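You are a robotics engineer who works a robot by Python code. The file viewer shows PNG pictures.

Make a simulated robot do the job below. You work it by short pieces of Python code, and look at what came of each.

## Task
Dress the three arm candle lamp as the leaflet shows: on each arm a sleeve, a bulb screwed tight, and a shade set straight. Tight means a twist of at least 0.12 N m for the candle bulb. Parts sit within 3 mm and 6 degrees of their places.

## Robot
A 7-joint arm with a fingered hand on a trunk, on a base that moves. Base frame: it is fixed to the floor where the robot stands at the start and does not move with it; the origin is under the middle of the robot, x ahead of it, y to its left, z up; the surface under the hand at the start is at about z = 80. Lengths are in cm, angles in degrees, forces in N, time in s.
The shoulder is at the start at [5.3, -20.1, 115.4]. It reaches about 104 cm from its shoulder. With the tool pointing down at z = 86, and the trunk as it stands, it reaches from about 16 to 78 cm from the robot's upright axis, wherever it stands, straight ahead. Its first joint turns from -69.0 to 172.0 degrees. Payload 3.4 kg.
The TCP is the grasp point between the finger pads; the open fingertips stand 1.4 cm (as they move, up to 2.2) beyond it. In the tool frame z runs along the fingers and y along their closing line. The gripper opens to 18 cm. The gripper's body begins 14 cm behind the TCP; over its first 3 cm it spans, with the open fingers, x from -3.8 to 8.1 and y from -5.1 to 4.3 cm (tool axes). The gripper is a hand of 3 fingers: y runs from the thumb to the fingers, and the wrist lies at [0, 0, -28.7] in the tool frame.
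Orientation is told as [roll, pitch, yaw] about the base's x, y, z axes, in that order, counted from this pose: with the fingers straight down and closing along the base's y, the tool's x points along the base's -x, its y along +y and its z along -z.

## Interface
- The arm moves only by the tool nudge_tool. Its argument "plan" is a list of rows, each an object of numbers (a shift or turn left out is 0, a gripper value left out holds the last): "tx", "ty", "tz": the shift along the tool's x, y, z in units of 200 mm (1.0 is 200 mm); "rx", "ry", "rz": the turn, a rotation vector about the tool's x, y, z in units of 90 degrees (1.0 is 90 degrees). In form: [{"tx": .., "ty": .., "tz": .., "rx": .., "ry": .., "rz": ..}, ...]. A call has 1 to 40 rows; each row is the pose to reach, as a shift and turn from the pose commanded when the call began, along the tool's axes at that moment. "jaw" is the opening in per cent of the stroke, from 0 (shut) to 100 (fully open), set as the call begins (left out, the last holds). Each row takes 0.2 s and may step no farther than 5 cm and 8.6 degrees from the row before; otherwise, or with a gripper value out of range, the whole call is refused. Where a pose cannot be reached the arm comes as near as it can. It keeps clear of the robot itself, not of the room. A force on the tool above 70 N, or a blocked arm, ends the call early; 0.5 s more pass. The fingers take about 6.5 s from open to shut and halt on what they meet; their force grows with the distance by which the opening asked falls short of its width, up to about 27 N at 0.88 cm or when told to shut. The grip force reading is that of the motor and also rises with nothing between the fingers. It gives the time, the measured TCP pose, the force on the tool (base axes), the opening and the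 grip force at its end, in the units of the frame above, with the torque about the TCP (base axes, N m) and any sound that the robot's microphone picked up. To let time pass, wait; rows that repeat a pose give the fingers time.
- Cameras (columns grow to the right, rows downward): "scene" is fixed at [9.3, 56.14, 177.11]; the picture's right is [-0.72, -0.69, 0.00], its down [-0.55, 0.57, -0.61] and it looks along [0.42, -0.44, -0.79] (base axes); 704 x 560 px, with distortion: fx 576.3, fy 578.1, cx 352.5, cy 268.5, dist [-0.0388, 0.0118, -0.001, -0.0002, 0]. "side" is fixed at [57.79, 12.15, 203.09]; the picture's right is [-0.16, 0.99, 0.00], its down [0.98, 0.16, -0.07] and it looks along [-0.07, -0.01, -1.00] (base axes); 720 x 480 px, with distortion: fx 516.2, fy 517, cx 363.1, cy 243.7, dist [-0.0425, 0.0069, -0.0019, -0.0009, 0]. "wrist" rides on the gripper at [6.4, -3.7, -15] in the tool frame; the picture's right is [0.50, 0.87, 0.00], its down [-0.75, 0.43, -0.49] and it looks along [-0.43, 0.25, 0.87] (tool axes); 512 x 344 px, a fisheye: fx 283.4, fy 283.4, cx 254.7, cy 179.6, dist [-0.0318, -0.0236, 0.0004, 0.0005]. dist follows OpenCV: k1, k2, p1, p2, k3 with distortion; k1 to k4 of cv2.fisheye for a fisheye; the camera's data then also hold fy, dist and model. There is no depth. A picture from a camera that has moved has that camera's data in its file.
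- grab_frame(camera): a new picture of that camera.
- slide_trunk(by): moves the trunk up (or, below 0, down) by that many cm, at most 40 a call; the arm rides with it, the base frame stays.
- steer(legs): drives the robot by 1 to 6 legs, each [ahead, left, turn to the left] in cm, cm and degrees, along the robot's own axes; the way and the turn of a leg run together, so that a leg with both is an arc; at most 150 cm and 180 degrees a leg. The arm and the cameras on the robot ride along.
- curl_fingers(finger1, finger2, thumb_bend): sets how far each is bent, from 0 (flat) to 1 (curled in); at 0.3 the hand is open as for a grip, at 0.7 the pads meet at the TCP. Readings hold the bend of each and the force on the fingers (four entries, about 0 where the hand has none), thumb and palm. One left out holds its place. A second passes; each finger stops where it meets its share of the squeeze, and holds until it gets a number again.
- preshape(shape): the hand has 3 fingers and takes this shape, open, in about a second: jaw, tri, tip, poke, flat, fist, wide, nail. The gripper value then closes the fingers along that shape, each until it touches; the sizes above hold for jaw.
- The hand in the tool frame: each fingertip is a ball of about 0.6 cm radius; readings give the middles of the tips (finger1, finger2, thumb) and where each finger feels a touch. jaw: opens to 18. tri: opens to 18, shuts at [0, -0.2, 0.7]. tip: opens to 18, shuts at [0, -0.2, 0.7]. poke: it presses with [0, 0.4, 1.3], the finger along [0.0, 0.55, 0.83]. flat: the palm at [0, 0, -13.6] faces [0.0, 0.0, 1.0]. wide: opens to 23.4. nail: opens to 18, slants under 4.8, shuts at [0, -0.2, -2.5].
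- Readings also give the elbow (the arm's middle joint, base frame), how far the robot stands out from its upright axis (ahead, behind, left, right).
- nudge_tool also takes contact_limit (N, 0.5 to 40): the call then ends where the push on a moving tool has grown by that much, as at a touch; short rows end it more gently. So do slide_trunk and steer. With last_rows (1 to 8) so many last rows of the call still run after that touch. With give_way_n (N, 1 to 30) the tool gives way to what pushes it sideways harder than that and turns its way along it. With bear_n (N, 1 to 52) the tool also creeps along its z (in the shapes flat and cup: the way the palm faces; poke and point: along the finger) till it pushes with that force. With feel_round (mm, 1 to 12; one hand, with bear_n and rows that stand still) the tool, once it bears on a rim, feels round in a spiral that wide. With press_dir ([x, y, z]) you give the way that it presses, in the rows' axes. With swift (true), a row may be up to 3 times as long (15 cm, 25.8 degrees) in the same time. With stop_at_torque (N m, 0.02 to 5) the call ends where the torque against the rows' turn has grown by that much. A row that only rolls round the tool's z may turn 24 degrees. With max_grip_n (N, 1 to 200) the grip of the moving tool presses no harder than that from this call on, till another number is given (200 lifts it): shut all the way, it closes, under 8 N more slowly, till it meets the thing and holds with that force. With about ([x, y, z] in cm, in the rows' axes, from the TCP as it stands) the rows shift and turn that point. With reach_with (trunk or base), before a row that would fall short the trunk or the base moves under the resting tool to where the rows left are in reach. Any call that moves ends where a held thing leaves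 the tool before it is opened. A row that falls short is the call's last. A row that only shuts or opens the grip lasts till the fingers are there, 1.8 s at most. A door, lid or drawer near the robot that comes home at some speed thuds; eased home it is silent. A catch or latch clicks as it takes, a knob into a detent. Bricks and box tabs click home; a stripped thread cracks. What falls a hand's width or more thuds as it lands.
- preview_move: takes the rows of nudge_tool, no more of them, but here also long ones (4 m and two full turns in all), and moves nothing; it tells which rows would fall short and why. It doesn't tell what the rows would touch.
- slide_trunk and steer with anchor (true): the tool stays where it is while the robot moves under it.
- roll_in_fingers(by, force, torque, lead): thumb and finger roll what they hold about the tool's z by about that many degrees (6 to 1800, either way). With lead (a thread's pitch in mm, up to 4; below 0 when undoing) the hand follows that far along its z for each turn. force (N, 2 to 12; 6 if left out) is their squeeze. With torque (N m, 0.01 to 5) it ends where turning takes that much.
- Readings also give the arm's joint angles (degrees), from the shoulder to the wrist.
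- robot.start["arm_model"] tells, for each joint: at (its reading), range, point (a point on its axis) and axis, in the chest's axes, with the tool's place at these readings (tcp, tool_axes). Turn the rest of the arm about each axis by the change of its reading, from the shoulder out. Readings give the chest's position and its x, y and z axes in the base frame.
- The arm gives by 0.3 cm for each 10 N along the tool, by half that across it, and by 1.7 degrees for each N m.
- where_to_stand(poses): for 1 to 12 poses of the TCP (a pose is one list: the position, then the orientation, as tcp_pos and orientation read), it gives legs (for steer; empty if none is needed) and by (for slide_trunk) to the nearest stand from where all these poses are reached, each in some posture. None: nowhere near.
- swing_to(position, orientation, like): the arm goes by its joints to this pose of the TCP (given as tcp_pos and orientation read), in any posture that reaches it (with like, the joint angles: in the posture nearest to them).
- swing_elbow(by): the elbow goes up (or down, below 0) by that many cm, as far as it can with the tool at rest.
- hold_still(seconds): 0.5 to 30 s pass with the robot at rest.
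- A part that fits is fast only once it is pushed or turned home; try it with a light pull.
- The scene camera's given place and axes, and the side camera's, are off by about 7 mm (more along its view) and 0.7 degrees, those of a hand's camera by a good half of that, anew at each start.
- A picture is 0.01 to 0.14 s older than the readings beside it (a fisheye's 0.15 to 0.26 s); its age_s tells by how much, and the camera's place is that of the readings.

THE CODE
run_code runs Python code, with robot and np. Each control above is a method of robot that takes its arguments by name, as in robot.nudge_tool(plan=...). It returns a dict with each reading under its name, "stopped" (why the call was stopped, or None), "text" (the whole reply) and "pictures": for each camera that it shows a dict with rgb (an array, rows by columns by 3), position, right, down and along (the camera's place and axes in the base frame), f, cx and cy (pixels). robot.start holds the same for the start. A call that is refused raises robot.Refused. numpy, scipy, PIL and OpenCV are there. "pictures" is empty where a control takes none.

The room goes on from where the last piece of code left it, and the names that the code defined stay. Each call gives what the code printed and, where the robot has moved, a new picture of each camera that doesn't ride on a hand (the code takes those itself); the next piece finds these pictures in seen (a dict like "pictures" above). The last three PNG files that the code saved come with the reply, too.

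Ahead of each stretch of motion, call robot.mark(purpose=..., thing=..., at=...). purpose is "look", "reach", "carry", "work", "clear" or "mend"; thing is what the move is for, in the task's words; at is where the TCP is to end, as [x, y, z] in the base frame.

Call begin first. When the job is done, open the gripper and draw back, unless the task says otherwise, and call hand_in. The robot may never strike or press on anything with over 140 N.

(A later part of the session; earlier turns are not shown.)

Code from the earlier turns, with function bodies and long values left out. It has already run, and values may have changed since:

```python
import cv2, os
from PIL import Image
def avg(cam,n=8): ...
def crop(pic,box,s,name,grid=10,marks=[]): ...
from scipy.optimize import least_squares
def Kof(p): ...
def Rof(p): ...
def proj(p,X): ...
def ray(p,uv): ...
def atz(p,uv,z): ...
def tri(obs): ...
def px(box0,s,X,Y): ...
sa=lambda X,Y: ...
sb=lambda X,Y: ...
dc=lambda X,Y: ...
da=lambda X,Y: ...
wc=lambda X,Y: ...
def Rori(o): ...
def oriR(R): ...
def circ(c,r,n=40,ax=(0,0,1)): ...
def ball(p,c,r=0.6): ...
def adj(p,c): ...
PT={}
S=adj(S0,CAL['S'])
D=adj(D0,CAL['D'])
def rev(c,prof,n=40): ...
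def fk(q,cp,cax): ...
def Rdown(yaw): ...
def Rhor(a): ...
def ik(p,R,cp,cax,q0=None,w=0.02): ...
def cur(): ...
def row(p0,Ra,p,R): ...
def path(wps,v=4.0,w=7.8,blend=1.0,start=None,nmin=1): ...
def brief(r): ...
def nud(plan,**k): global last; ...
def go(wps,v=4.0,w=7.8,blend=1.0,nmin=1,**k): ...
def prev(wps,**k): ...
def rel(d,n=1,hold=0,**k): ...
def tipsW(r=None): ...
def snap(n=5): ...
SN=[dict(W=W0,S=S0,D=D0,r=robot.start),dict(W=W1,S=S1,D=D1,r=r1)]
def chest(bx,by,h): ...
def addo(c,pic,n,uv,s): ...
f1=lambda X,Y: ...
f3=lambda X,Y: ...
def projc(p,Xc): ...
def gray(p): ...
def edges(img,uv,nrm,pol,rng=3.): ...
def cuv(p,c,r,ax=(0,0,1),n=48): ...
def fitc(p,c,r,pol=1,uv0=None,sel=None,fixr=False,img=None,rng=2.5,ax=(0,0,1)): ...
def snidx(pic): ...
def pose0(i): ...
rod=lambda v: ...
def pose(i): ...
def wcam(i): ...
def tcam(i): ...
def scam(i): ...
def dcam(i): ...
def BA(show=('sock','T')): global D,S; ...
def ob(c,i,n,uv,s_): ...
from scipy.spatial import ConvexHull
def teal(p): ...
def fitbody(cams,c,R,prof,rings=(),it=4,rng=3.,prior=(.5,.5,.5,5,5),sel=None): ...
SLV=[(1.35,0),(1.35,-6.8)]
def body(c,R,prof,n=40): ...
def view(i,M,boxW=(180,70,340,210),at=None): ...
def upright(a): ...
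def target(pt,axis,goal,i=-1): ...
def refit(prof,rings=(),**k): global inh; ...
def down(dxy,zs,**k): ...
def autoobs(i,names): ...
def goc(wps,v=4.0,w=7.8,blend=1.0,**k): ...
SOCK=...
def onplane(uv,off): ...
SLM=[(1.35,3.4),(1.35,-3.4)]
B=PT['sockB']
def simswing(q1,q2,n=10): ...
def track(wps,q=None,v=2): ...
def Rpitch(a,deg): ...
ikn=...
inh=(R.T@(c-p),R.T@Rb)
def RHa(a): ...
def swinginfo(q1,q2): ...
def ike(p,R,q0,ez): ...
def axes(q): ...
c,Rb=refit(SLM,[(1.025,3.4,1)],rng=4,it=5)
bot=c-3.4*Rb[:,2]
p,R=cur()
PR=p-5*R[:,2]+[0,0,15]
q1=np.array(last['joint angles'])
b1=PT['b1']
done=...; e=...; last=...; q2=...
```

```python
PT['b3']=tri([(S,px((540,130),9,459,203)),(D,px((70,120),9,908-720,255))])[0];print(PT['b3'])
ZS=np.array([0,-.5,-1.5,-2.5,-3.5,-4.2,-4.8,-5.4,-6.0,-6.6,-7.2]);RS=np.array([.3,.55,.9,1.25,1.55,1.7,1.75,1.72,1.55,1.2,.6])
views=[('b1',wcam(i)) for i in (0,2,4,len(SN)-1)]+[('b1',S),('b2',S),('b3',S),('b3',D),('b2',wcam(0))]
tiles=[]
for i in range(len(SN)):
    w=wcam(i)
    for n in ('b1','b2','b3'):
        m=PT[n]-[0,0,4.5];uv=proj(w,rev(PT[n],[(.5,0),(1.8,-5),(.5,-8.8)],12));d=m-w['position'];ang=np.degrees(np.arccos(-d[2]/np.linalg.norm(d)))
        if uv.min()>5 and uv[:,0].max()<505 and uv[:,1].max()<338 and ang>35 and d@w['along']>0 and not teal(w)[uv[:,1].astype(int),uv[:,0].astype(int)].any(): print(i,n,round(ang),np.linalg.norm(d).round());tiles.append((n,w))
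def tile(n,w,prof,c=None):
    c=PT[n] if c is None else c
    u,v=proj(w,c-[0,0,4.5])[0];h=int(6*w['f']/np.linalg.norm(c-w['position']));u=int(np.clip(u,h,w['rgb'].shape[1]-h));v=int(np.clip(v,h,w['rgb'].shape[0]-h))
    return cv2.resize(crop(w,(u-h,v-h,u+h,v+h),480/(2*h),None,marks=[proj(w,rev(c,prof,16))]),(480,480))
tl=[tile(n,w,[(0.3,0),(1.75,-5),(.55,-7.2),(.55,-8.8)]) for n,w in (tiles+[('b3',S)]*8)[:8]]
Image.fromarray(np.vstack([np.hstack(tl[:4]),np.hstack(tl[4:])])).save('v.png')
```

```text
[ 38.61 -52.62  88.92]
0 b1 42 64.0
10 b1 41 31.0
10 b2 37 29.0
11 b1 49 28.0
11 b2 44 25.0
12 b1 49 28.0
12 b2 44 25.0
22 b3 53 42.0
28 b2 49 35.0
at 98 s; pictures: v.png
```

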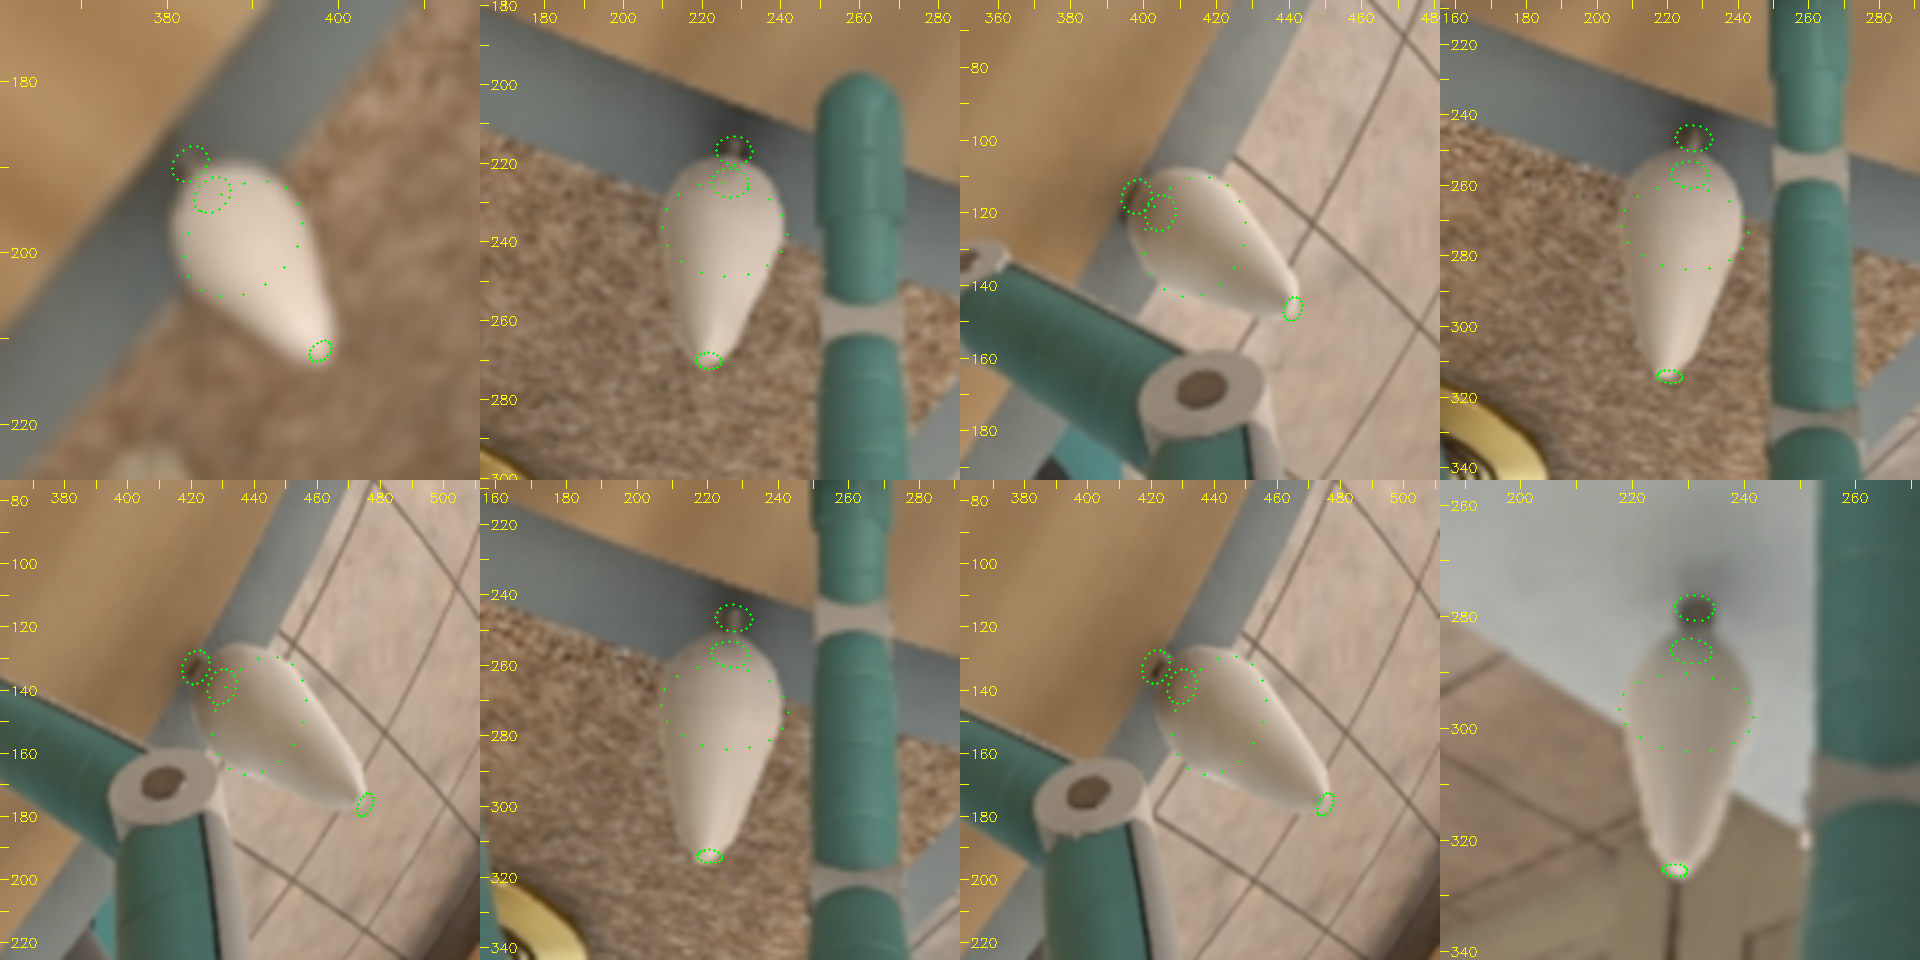

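```python
views=[('b1',wcam(i)) for i in (2,4,10,11,len(SN)-1)]+[('b2',wcam(10)),('b2',wcam(11)),('b2',wcam(28)),('b1',S),('b2',S),('b1',D),('b2',D),('b3',S),('b3',D),('b3',wcam(22))]
ZS=np.array([0,-.7,-1.5,-2.5,-3.5,-4.3,-4.9,-5.4,-5.9,-6.4,-6.9,-7.3]);RS=np.array([.28,.6,.87,1.2,1.48,1.66,1.73,1.75,1.68,1.48,1.1,.6])
cen={n:PT[n].copy() for n in('b1','b2','b3')}
for n in cen: cen[n][2]=88.88
offs=np.zeros((len(views),2));NA=72;th=np.linspace(0,2*np.pi,NA,endpoint=False)
def pts(RS,c): return (np.stack([np.outer(RS,np.cos(th)),np.outer(RS,np.sin(th)),np.outer(ZS,np.ones(NA))],-1).reshape(-1,3)+c)
x=np.r_[RS,cen['b1'][:2],cen['b2'][:2],cen['b3'][:2],88.88,offs.ravel()];nR=len(RS)
def unp(x): return x[:nR],{n:np.r_[x[nR+2*i:nR+2*i+2],x[nR+6]] for i,n in enumerate(('b1','b2','b3'))},x[nR+7:].reshape(-1,2)
for it in range(5):
    R_,ce,of=unp(x);dat=[]
    for j,(n,w) in enumerate(views):
        uv=proj(w,pts(R_,ce[n]))+of[j];h=ConvexHull(uv).vertices;h=np.r_[h,h[0]];sl=np.r_[0,np.cumsum(np.linalg.norm(np.diff(uv[h],axis=0),axis=1))];t=np.arange(0,sl[-1],1.5)
        k=np.clip(np.searchsorted(sl,t,'right')-1,0,len(h)-2);al=((t-sl[k])/(sl[k+1]-sl[k]))[:,None];i0,i1=h[k],h[k+1];u=uv[i0]*(1-al)+uv[i1]*al
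        tg=np.roll(u,-1,0)-np.roll(u,1,0);nr=np.c_[tg[:,1],-tg[:,0]];nr/=np.linalg.norm(nr,axis=1)[:,None];E,g=edges(w['rgb'],u,nr,0,2.5);m=g>12
        dat.append((j,n,w,i0[m],i1[m],al[m],nr[m],E[m]))
    def f(x):
        R_,ce,of=unp(x);r=[]
        for j,n,w,i0,i1,al,nr,E in dat:
            P=pts(R_,ce[n]);r.append(((proj(w,P[i0]*(1-al)+P[i1]*al)+of[j]-E)*nr).sum(1));r.append(of[j]*(0.7 if w['model']=='fisheye' else 2))
        r.append(np.diff(np.diff(R_)/np.diff(ZS))*0.5);return np.concatenate(r)
    s=least_squares(f,x,loss='soft_l1',f_scale=0.4,max_nfev=15);x=s.x
R_,ce,of=unp(x);print(np.c_[R_,ZS].T,ce,of.T,np.median(abs(s.fun)))
BULB=list(zip(R_,ZS));BC=ce
cw,Rw=fitbody([wcam(-1)],ce['b1'],np.eye(3),BULB,prior=(.5,.5,.01,.01,.01));print(cw,pose(-1)[0])
view(-1,[body(cw,Rw,BULB,16)])
```

```text
[[ 0.21  0.69  0.9   1.16  1.4   1.59  1.72  1.73  1.65  1.47  1.17  0.89]
 [ 0.   -0.7  -1.5  -2.5  -3.5  -4.3  -4.9  -5.4  -5.9  -6.4  -6.9  -7.3 ]] {'b1': array([46.03, 19.57, 88.95]), 'b2': array([34.51, -0.68, 88.95]), 'b3': array([ 38.54, -52.56,  88.95])} [[-0.38  1.81 -0.15 -0.48 -0.34 -1.53 -2.48  0.66  0.28 -0.44 -0.37  0.11 -0.04  0.3   1.07]
 [-1.29  0.16 -1.01 -1.95 -0.07 -1.06 -1.45 -1.56 -0.06  0.14  0.01  0.35  0.01 -0.08  0.3 ]] 0.17684592867964058
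fit n [90] med 0.1 bias 0.0
[46.   19.56 88.95] [46.07 19.48 92.35]
at 98 s; pictures: v.png
```

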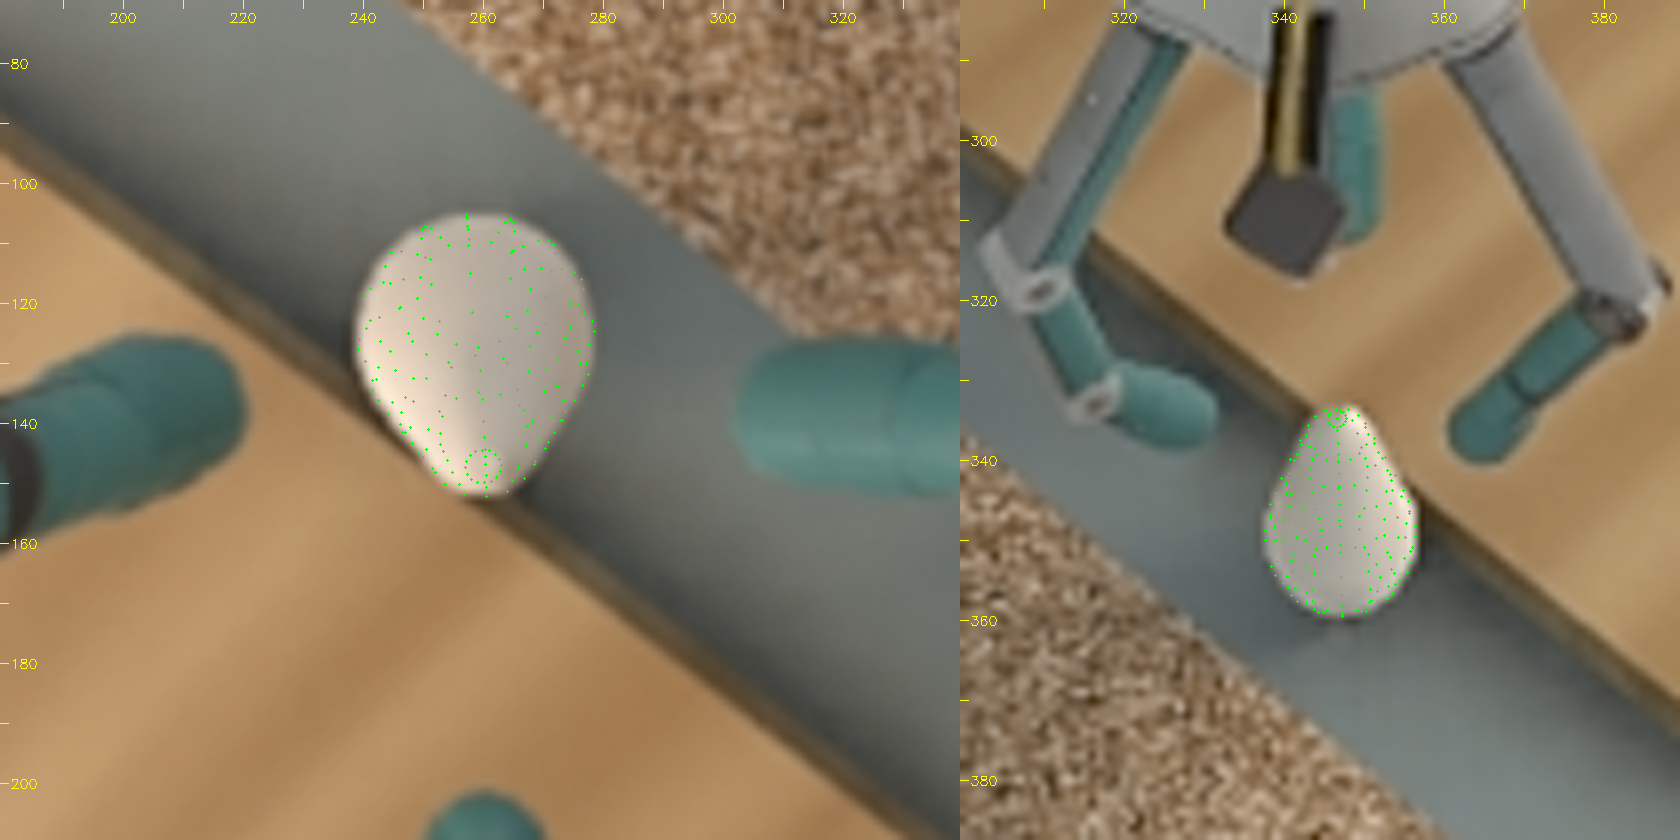

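```python
GB=np.array([0,0.05,-4.5])
Rg=Rdown(280);Gp=cw-Rg@GB
goc([(Gp+[0,0,5],Rg),(Gp,Rg)],v=1.6,jaw=24)
snap();p,R=pose(-1)
cw,Rw=fitbody([wcam(-1)],cw,np.eye(3),BULB,prior=(.5,.5,.1,.01,.01),rng=4);print('tip in tool',R.T@(cw-p),'belly',R.T@(cw-[0,0,5.2]-p))
view(-1,[body(cw,Rw,BULB,16)],boxW=(180,100,340,240))
```

```text
clock: 99.4 | tcp_pos: [46.01, 19.62, 84.48] | orientation: [-0.1, 0.0, -80.1] | wrist_force: [0.0, 0.3, 0.2] | moment: [-0.01, 0.01, -0.01] | finger_gap: 4.15 | grasp_force: 0.1 | finger forces: [0.1, 0.1, 0.0, 0.0, 0.0, 0.1] | fingertips: [[2.39, 1.34, 0.72], [-2.36, 1.41, 0.69], [-0.04, -2.79, 0.84]] | joint angles: [8.1, 110.0, -38.4, 135.6, -98.9, 53.6, -106.3] | elbow: [45.49, -8.44, 135.04] | joints allow a turn about the tool's z of: [280.0, -80.0]
fit n [127] med 0.2 bias -0.0
tip in tool [ 0.02 -0.   -4.18] belly [0.01 0.   1.02]
at 99 s; pictures: scene, side, v.png
```

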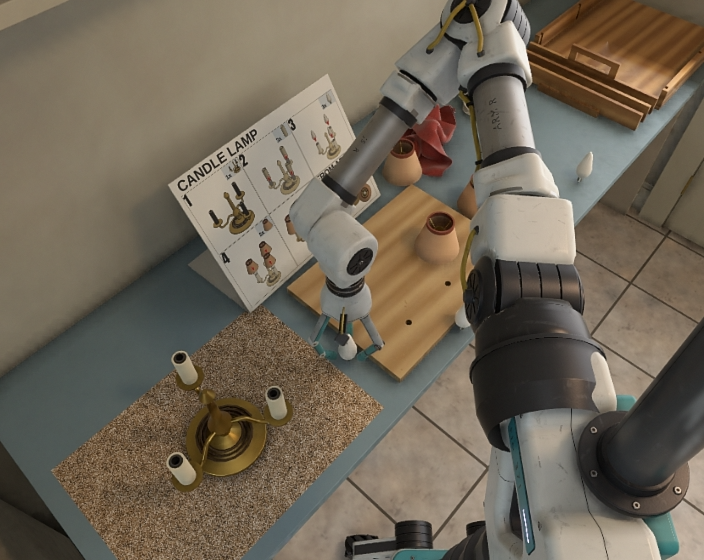

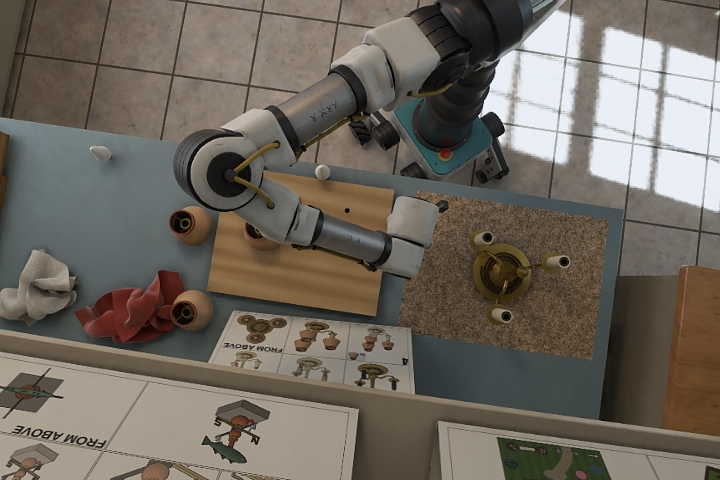

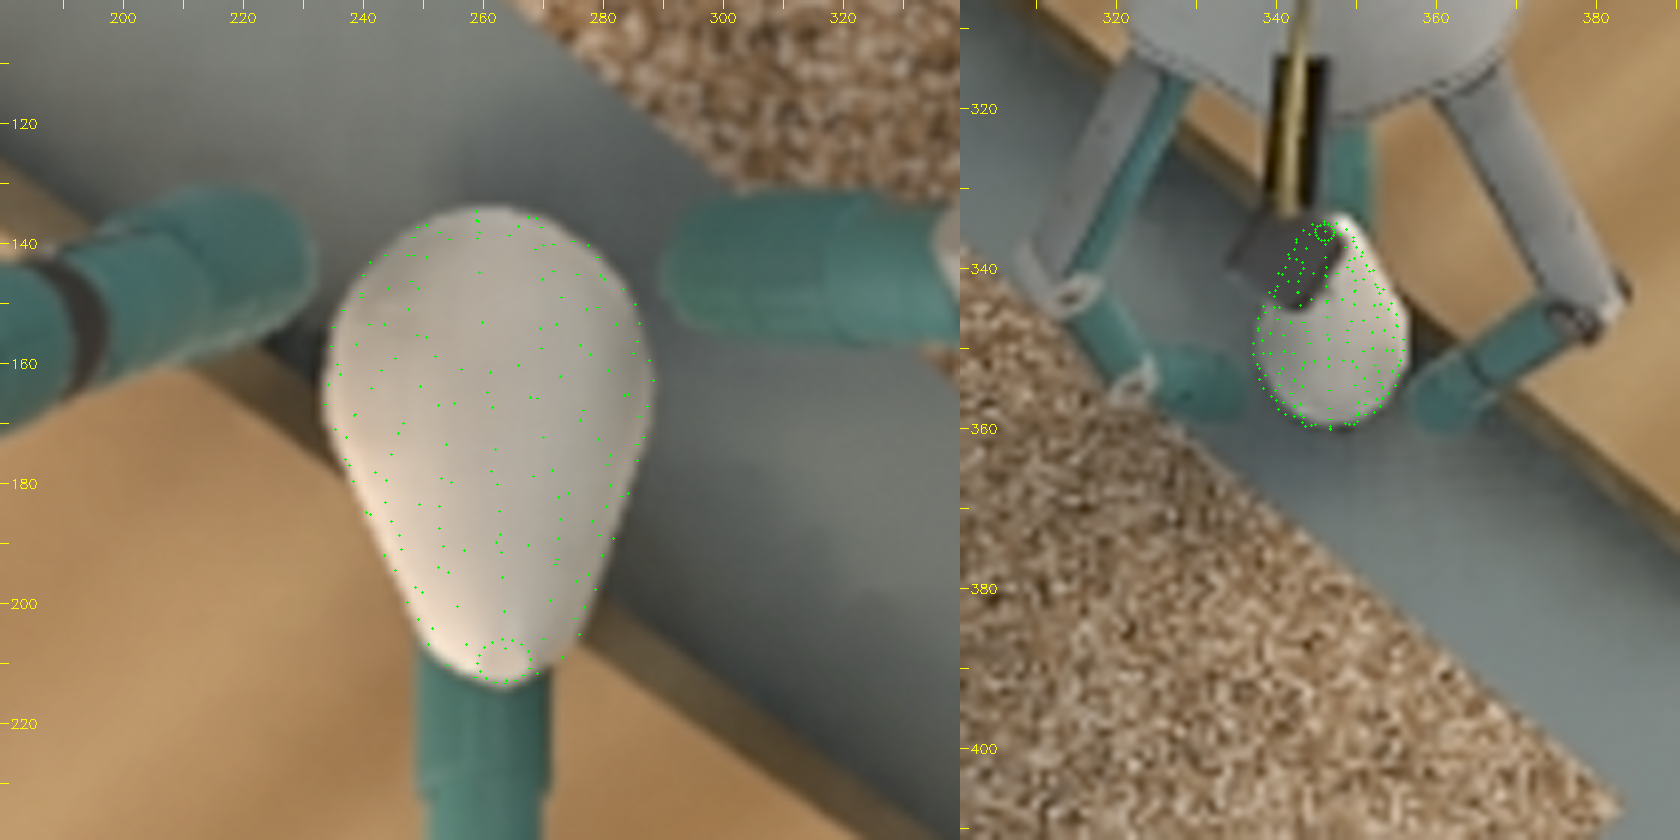

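```python
iPre=len(SN)-1
nud([{}],jaw=0,max_grip_n=7)
snap();p,R=pose(-1)
for i in (iPre,-1):
    c,Rb=fitbody([tcam(i)],[0,0,-4.25],np.diag([1.,-1,-1]),BULB,prior=(.5,.5,.03,3,3),rng=4);print('tip',c,'belly',c-5.2*Rb[:,2],'foot',c-8.8*Rb[:,2])
inh=(c,Rb)
view(-1,[body(p+R@c,R@Rb,BULB,16)],boxW=(180,100,340,240))
```

```text
clock: 100.4 | tcp_pos: [45.96, 19.56, 84.43] | orientation: [-0.1, 0.0, -80.1] | wrist_force: [-1.3, -0.1, -0.2] | mean force: [0.16, -0.2, 0.43] | moment: [0.02, 0.01, -0.01] | finger_gap: 2.94 | grasp_force: 6.6 | finger forces: [6.4, 6.6, 0.1, 0.1, 6.9, 0.0] | fingertips: [[1.83, 1.17, 0.68], [-1.97, 1.13, 0.69], [0.03, -1.84, 0.7]] | touch: [[1.46, 0.85, 0.68], [-1.53, 0.88, 0.77], [-0.03, -1.53, 0.68]] | joint angles: [8.0, 110.0, -38.5, 135.6, -99.0, 53.5, -106.3] | elbow: [45.49, -8.44, 135.04] | joints allow a turn about the tool's z of: [280.0, -80.0]
fit n [127] med 0.2 bias 0.0
tip [ 0.07 -0.03 -4.24] belly [ 0.03 -0.01  0.96] foot [-0.    0.01  4.56]
fit n [108] med 0.19 bias 0.01
tip [ 0.08  0.21 -4.42] belly [0.02 0.08 0.78] foot [-0.01 -0.    4.38]
at 100 s; pictures: scene, side, v.png
```

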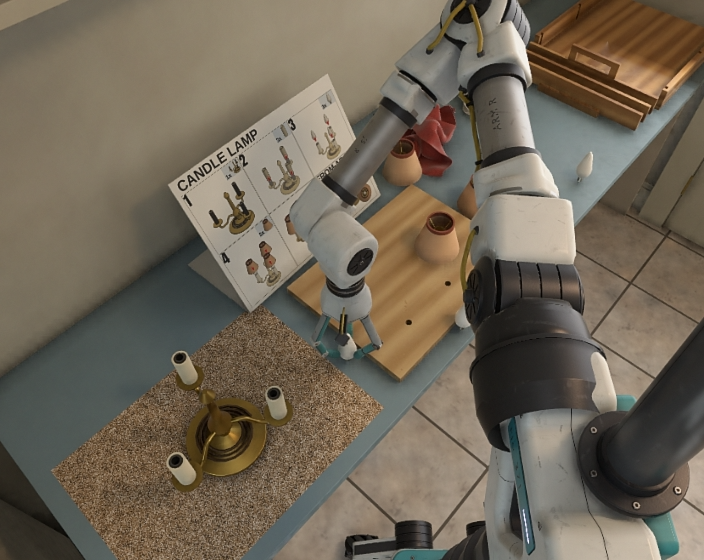

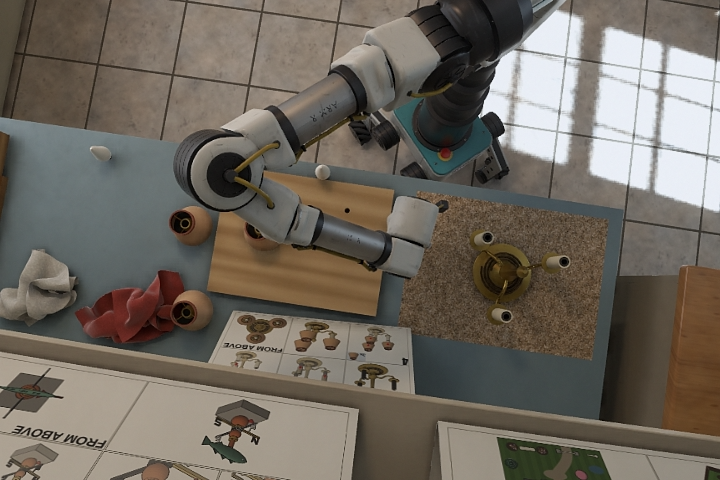

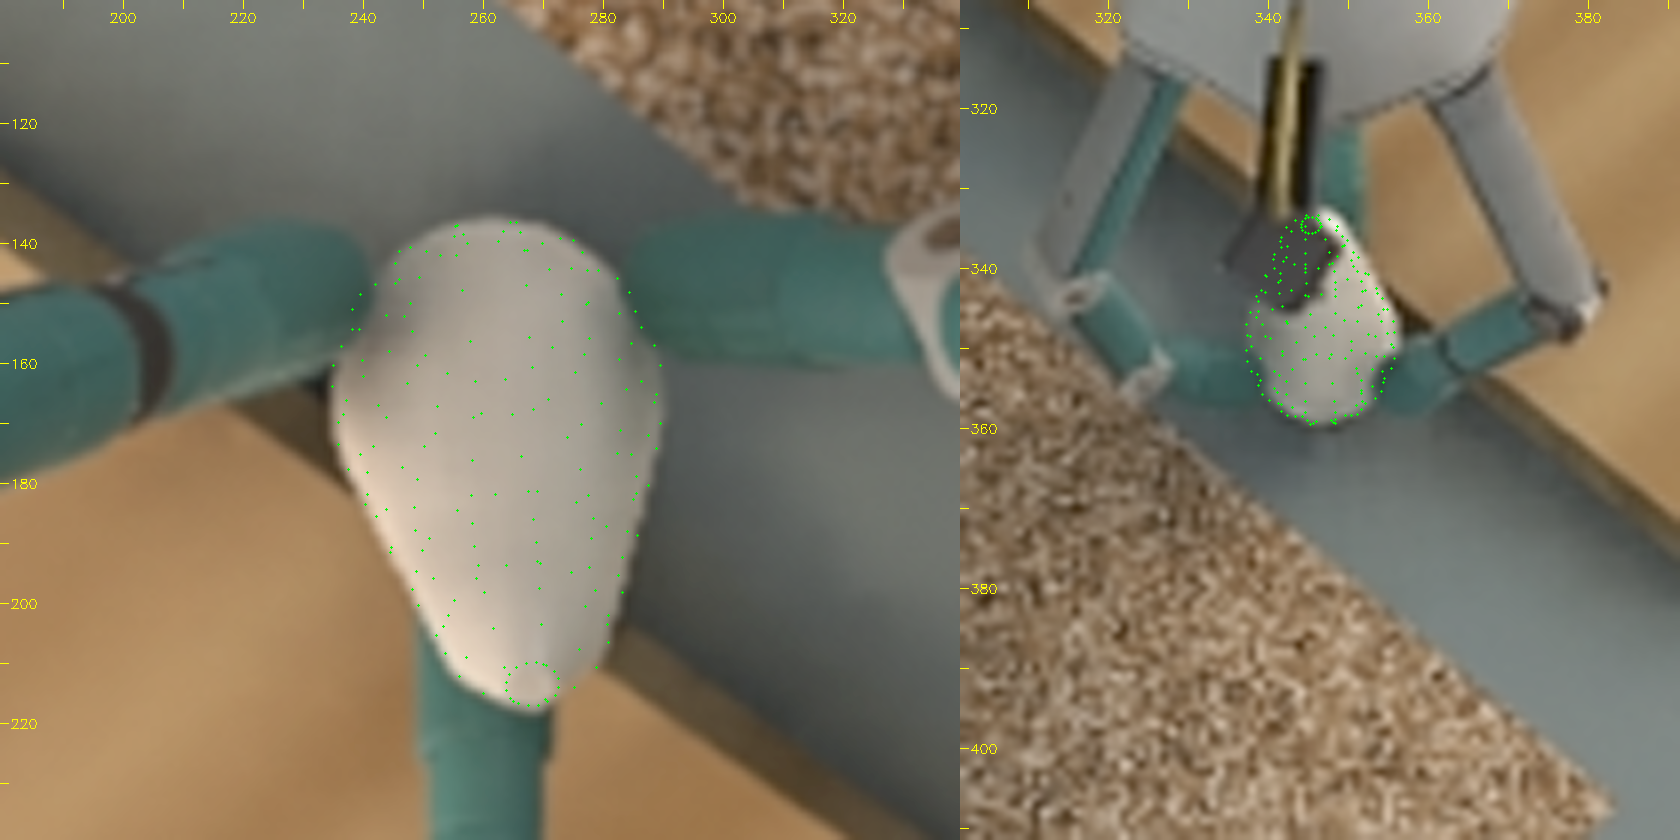

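```python
C=PT['sockC'];p,R=cur()
wp=[([p[0],p[1],92],None),([p[0],p[1]+6,102],Rdown(295)),([46,38,106],Rdown(318)),([C[0],C[1],106],Rdown(345))]
pr=prev(wp+[([C[0],C[1],97],None)],v=3.2)
if 'every row is in reach' in pr['text']:
    robot.mark(purpose='carry',thing='bulb',at=[float(C[0]),float(C[1]),98.3])
    go(wp,v=3.2)
    snap();p,R=pose(-1)
    c,Rb=fitbody([tcam(-1)],*inh,BULB,prior=(.5,.5,.03,3,3),rng=4);print('tip',c,'belly',c-5.2*Rb[:,2],'foot',c-8.8*Rb[:,2]);inh=(c,Rb)
    TOP=[(0.59,0),(1.025,-.2),(1.35,-.2),(2.4,-7.03)]
    view(-1,[body(p+R@c,R@Rb,BULB,16),rev(C,TOP)],boxW=(180,70,340,230))
```

```text
20 every row is in reach
fingertips at the last pose, as now bent (base frame): [[45.5, 55.4, 96.4], [49.1, 54.5, 96.4], [46.5, 52.1, 96.4]]
clock: 105.4 | tcp_pos: [46.84, 53.81, 106.14] | orientation: [0.2, -0.2, -14.7] | wrist_force: [-0.7, 1.1, 0.3] | moment: [-0.02, 0.01, 0.0] | finger_gap: 3.03 | grasp_force: 6.8 | finger forces: [6.6, 7.3, 0.0, 0.1, 6.8, 0.1] | fingertips: [[1.83, 1.17, 0.68], [-1.97, 1.13, 0.69], [0.03, -1.84, 0.7]] | touch: [[1.35, 0.87, 0.74], [-1.6, 0.9, 0.7], [-0.01, -1.49, 0.69]] | joint angles: [-47.2, 143.0, 52.8, 103.7, -61.4, 74.5, -160.2] | elbow: [52.85, 19.59, 142.93] | joints allow a turn about the tool's z of: [330.0, -10.0]
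fit n [105] med 0.19 bias -0.01
tip [-0.05  0.34 -4.45] belly [-0.01  0.13  0.75] foot [ 0.01 -0.01  4.34]
at 105 s; pictures: scene, side, v.png
```

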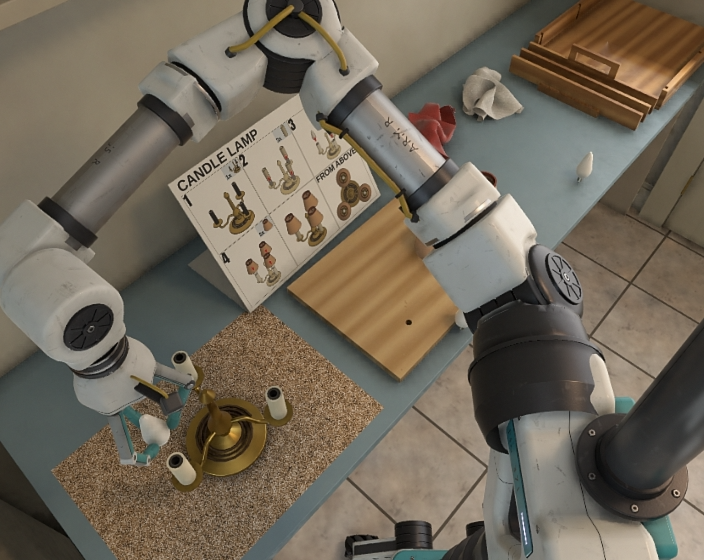

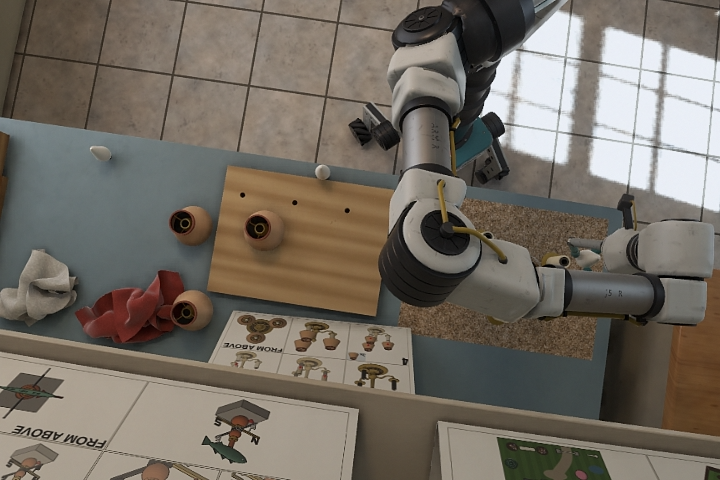

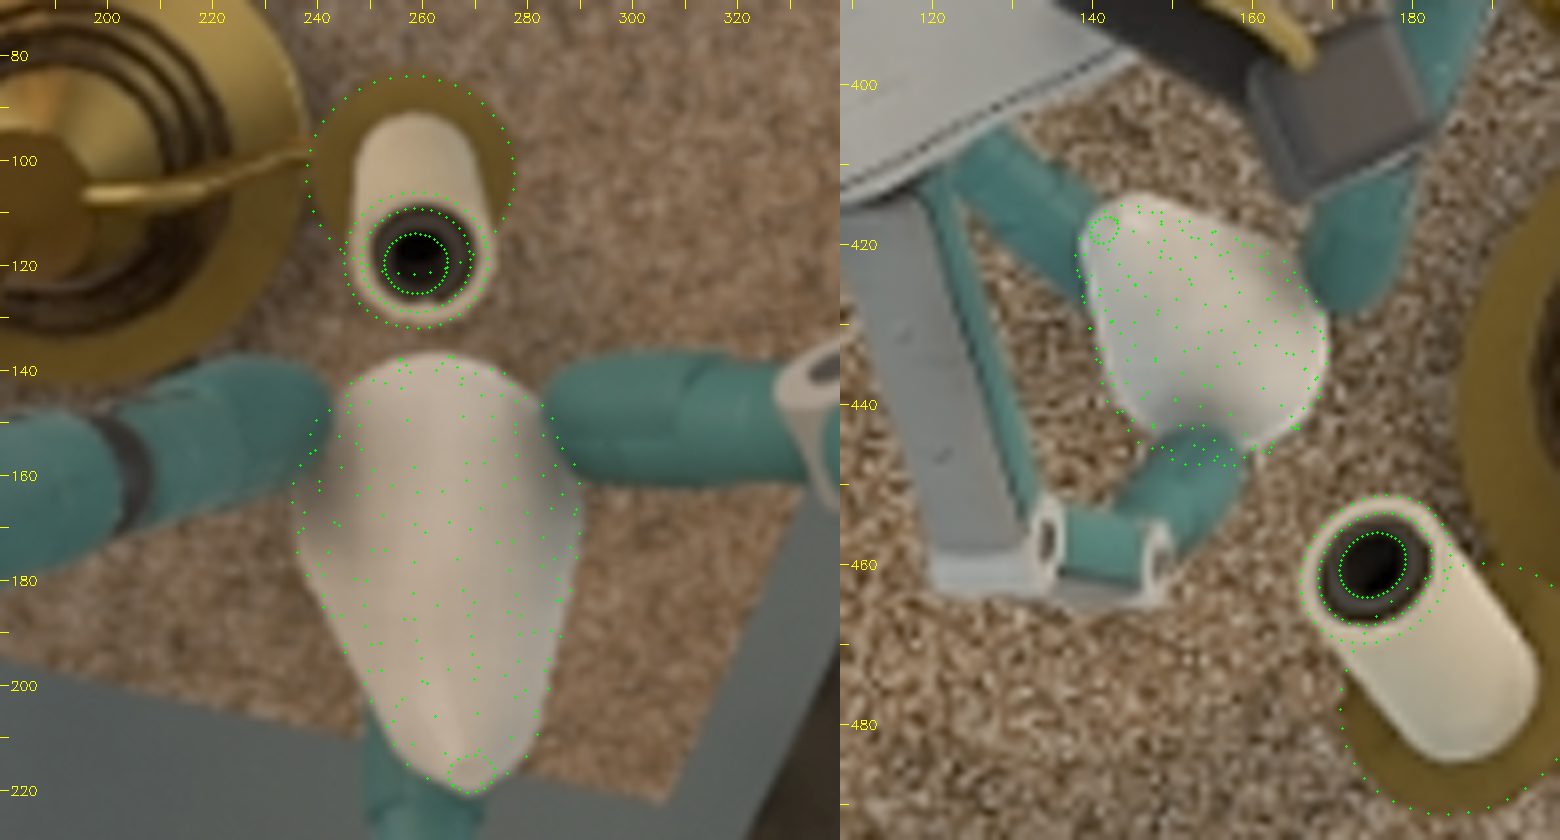

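```python
def sockfit(i,X):
    w=wcam(i);u,r_,sd,_=fitc(w,X-[0,0,.2],1.025,1,rng=3);Y=atz(w,u,X[2]-.2)+[0,0,.2]
    u2,r2,sd2,_=fitc(w,Y,.59,1,rng=1.5);Y2=atz(w,u2,X[2]);print('sleeve ring',Y-X,round(r_,2),round(sd,2),'hole',Y2-X,round(r2,2),round(sd2,2));return (Y+Y2)/2 if sd2<.35 else Y
Cw=sockfit(-1,C)
p,R=pose(-1);Rg=Rdown(oriR(R)[2]);ft=inh[0]-8.8*inh[1][:,2]
goc([(Cw+[0,0,0.6]-Rg@ft,Rg)],v=1.6)
def bulbcheck(X,i=-1):
    p,R=pose(i);w=wcam(i)
    c,Rb=fitbody([tcam(i)],*inh,BULB,prior=(.5,.5,.03,3,3),rng=4)
    cs,Rs=fitbody([w],X-[0,0,.2],np.eye(3),SLV,prior=(.5,.5,.002,.002,.002),rng=4,sel=lambda ci,L,E:E[:,1]<132)
    print('tip',c,'foot',c-8.8*Rb[:,2],'| foot-socket (wrist)',p+R@(c-8.8*Rb[:,2])-cs-[0,0,.2],'(readings)',p+R@(c-8.8*Rb[:,2])-X)
    view(i,[body(p+R@c,R@Rb,BULB,12),rev(cs,SLV)],boxW=(180,80,340,240));return c,Rb,p+R@(c-8.8*Rb[:,2])-cs-[0,0,.2]
snap();c,Rb,e=bulbcheck(C)
```

```text
sleeve ring [-0.14  0.12  0.  ] 1.01 0.16 hole [-0.11  0.08  0.  ] 0.56 0.17
clock: 107.2 | tcp_pos: [46.96, 54.11, 99.42] | orientation: [0.1, -0.2, -14.7] | wrist_force: [0.5, -0.3, 0.1] | moment: [0.02, -0.01, 0.0] | finger_gap: 3.05 | grasp_force: 6.9 | finger forces: [6.4, 7.1, 0.0, 0.1, 6.6, 0.1] | fingertips: [[1.83, 1.17, 0.68], [-1.97, 1.13, 0.69], [0.03, -1.84, 0.7]] | touch: [[1.52, 0.91, 0.69], [-1.54, 0.79, 0.75], [0.0, -1.55, 0.68]] | joint angles: [-52.2, 144.4, 49.6, 104.9, -65.8, 67.5, -158.1] | elbow: [53.8, 21.59, 140.99] | joints allow a turn about the tool's z of: [330.0, -10.0]
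fit n [100] med 0.2 bias -0.03
fit n [52] med 0.1 bias -0.0
tip [ 0.07  0.21 -4.56] foot [ 0.02 -0.01  4.24] | foot-socket (wrist) [0.01 0.06 0.59] (readings) [-0.12  0.2   0.59]
at 107 s; pictures: scene, side, v.png
```

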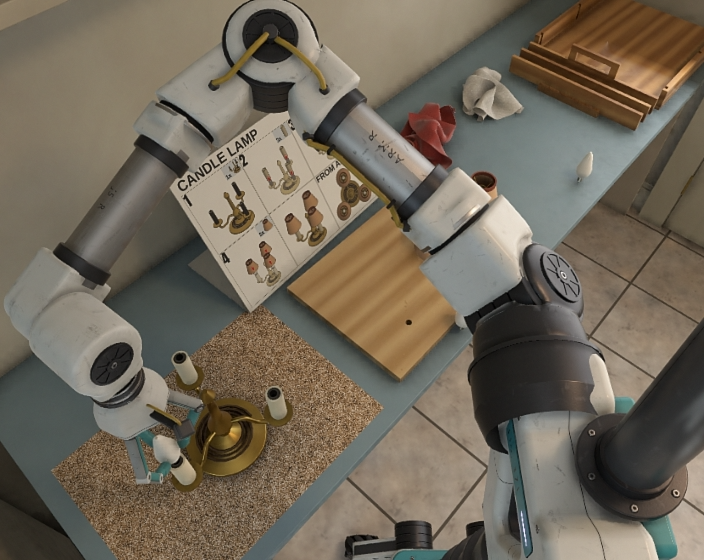

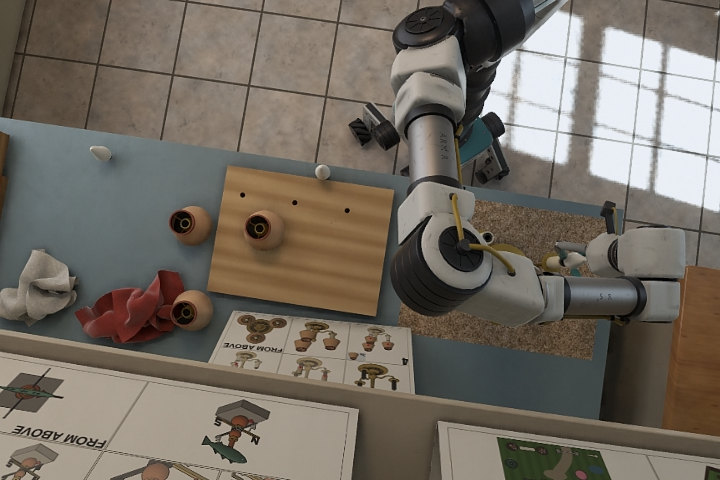

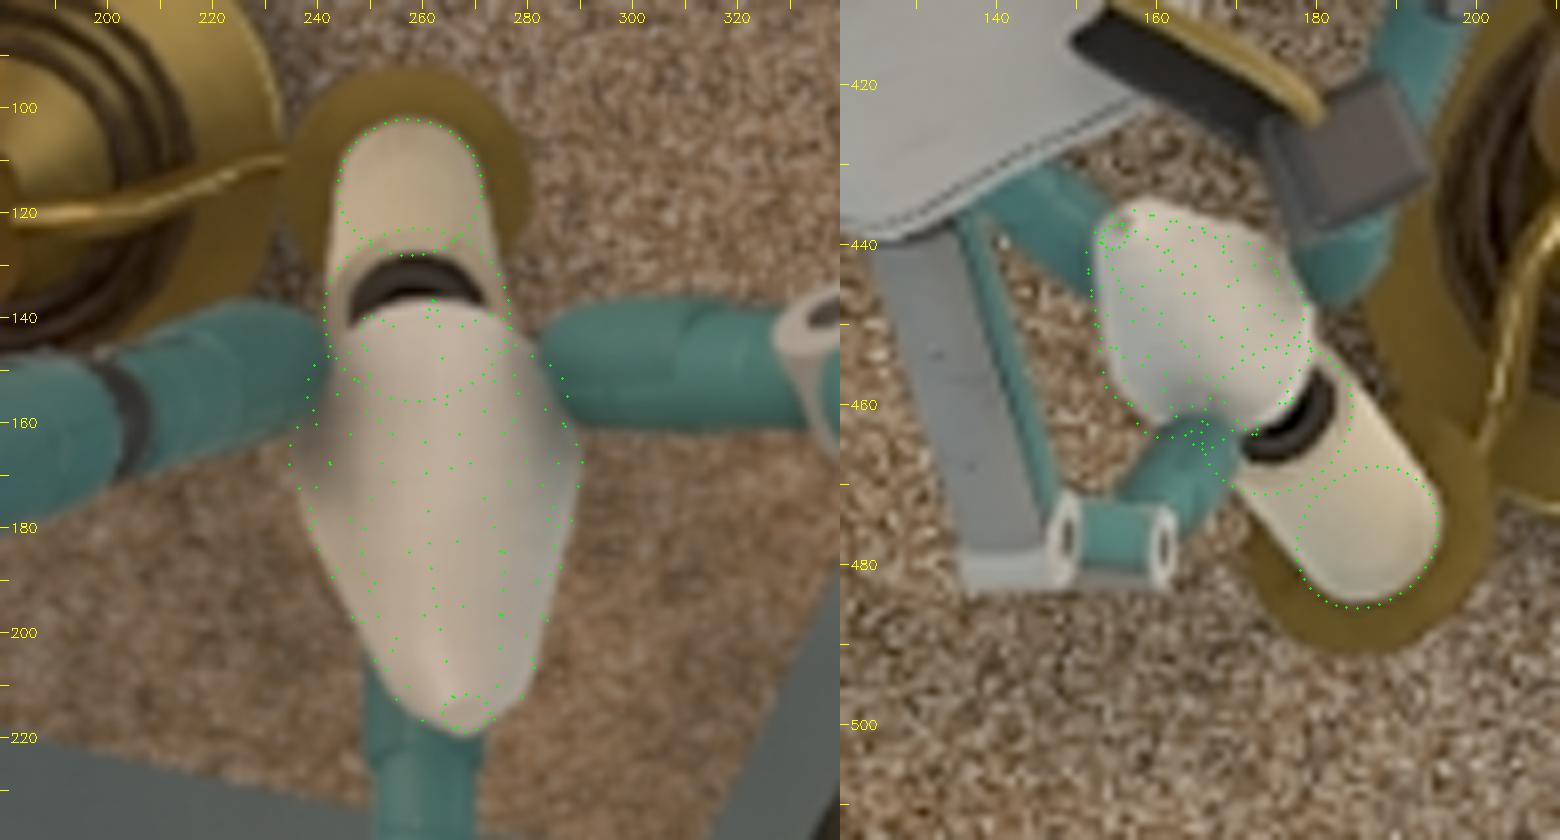

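```python
inh=(c,Rb);z0=last['tcp_pos'][2]
down([0.04,-0.06],list(np.arange(0.15,2.0,0.15)),contact_limit=2.0)
print('sank',z0-last['tcp_pos'][2])
snap();c,Rb,e=bulbcheck(C)
```

```text
clock: 110.1 | tcp_pos: [47.2, 54.07, 98.28] | orientation: [0.2, -0.2, -14.7] | wrist_force: [-0.2, -1.4, 1.2] | moment: [0.02, 0.04, -0.02] | finger_gap: 3.05 | grasp_force: 7.2 | finger forces: [6.6, 7.3, 0.0, 0.0, 6.9, 0.0] | fingertips: [[1.78, 0.98, 0.69], [-1.97, 1.13, 0.69], [-0.03, -1.98, 0.69]] | touch: [[1.41, 0.7, 0.64], [-1.6, 0.77, 0.74], [0.0, -1.6, 0.73]] | joint angles: [-53.7, 144.1, 49.7, 105.1, -67.3, 66.7, -157.6] | elbow: [54.42, 21.54, 139.96] | joints allow a turn about the tool's z of: [330.0, -10.0] | stopped in row 12: the force on the tool changed by as much as was asked; the commanded pose now lies on the row's line, as far along as the tool got
sank 1.1400000000000006
fit n [103] med 0.15 bias -0.0
fit n [50] med 0.11 bias -0.08
tip [-0.    0.07 -4.55] foot [0.05 0.03 4.25] | foot-socket (wrist) [ 0.04 -0.02 -0.62] (readings) [-0.04  0.12 -0.62]
at 110 s; pictures: scene, side, v.png
```

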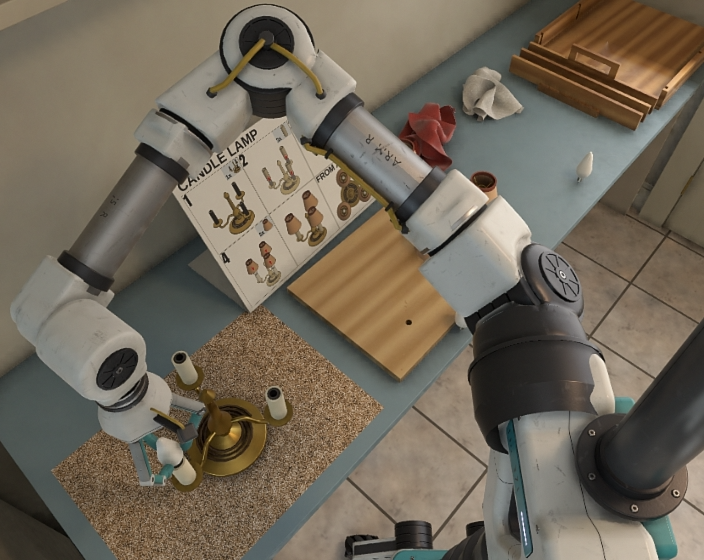

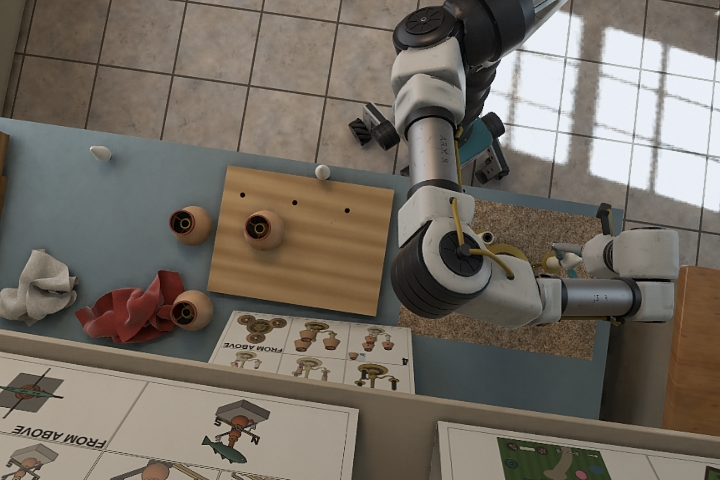

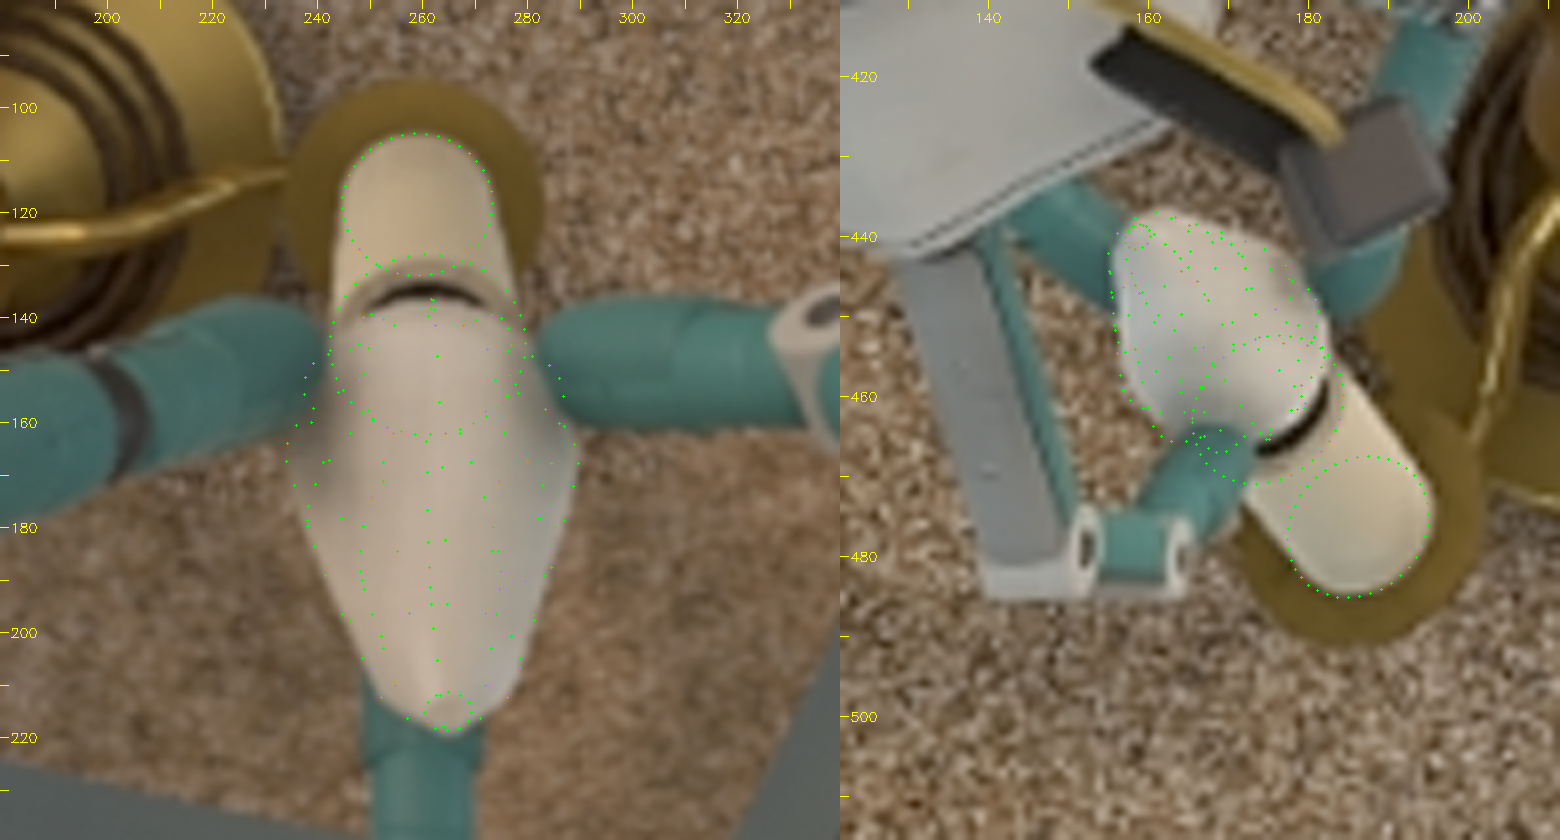

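```python
inh=(c,Rb)
robot.mark(purpose='work',thing='bulb',at=[47.2,54.05,97.8])
def screw(deg,step=16,tq=0.15,bear=2):
    n=int(np.ceil(deg/step));return nud([dict(rz=float(deg*(i+1)/n/90)) for i in range(n)],bear_n=bear,stop_at_torque=tq)
r=screw(150)
if r['stopped'] is None and np.hypot(*r['wrist_force'][:2])<3.5: r=screw(172)
snap();c,Rb,e=bulbcheck(C)
```

```text
clock: 112.7 | tcp_pos: [47.11, 54.09, 98.08] | orientation: [0.2, -0.1, -164.8] | wrist_force: [1.5, 1.7, 2.2] | moment: [0.03, -0.04, 0.06] | finger_gap: 3.02 | grasp_force: 7.0 | finger forces: [7.1, 6.6, 0.0, 0.1, 7.6, 0.0] | fingertips: [[1.92, 0.98, 0.75], [-1.73, 1.0, 0.71], [-0.03, -1.98, 0.69]] | touch: [[1.52, 0.84, 0.72], [-1.47, 0.9, 0.72], [0.04, -1.62, 0.68]] | joint angles: [-48.5, 148.1, 41.5, 105.2, -61.4, 61.0, -10.9] | elbow: [52.35, 22.8, 143.02] | joints allow a turn about the tool's z of: [180.0, -160.0]
clock: 115.5 | tcp_pos: [47.11, 53.96, 97.96] | orientation: [-0.1, -0.1, 23.0] | wrist_force: [1.5, -0.3, 3.0] | moment: [-0.01, -0.01, 0.03] | finger_gap: 2.96 | grasp_force: 7.1 | finger forces: [5.8, 7.8, 0.0, 0.0, 7.0, 0.1] | fingertips: [[1.83, 1.02, 0.56], [-1.97, 0.97, 0.64], [0.01, -2.08, 0.66]] | touch: [[1.39, 0.81, 0.61], [-1.62, 0.73, 0.7], [-0.02, -1.76, 0.78]] | joint angles: [-48.6, 148.2, 41.4, 105.3, -61.5, 60.8, 161.5] | elbow: [52.78, 22.88, 142.81] | joints allow a turn about the tool's z of: [10.0, -340.0]
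fit n [104] med 0.2 bias 0.01
fit n [48] med 0.1 bias -0.0
tip [-0.01 -0.04 -4.54] foot [-0.03 -0.04  4.26] | foot-socket (wrist) [ 0.08  0.01 -0.93] (readings) [-0.01 -0.04 -0.93]
at 115 s; pictures: scene, side, v.png
```

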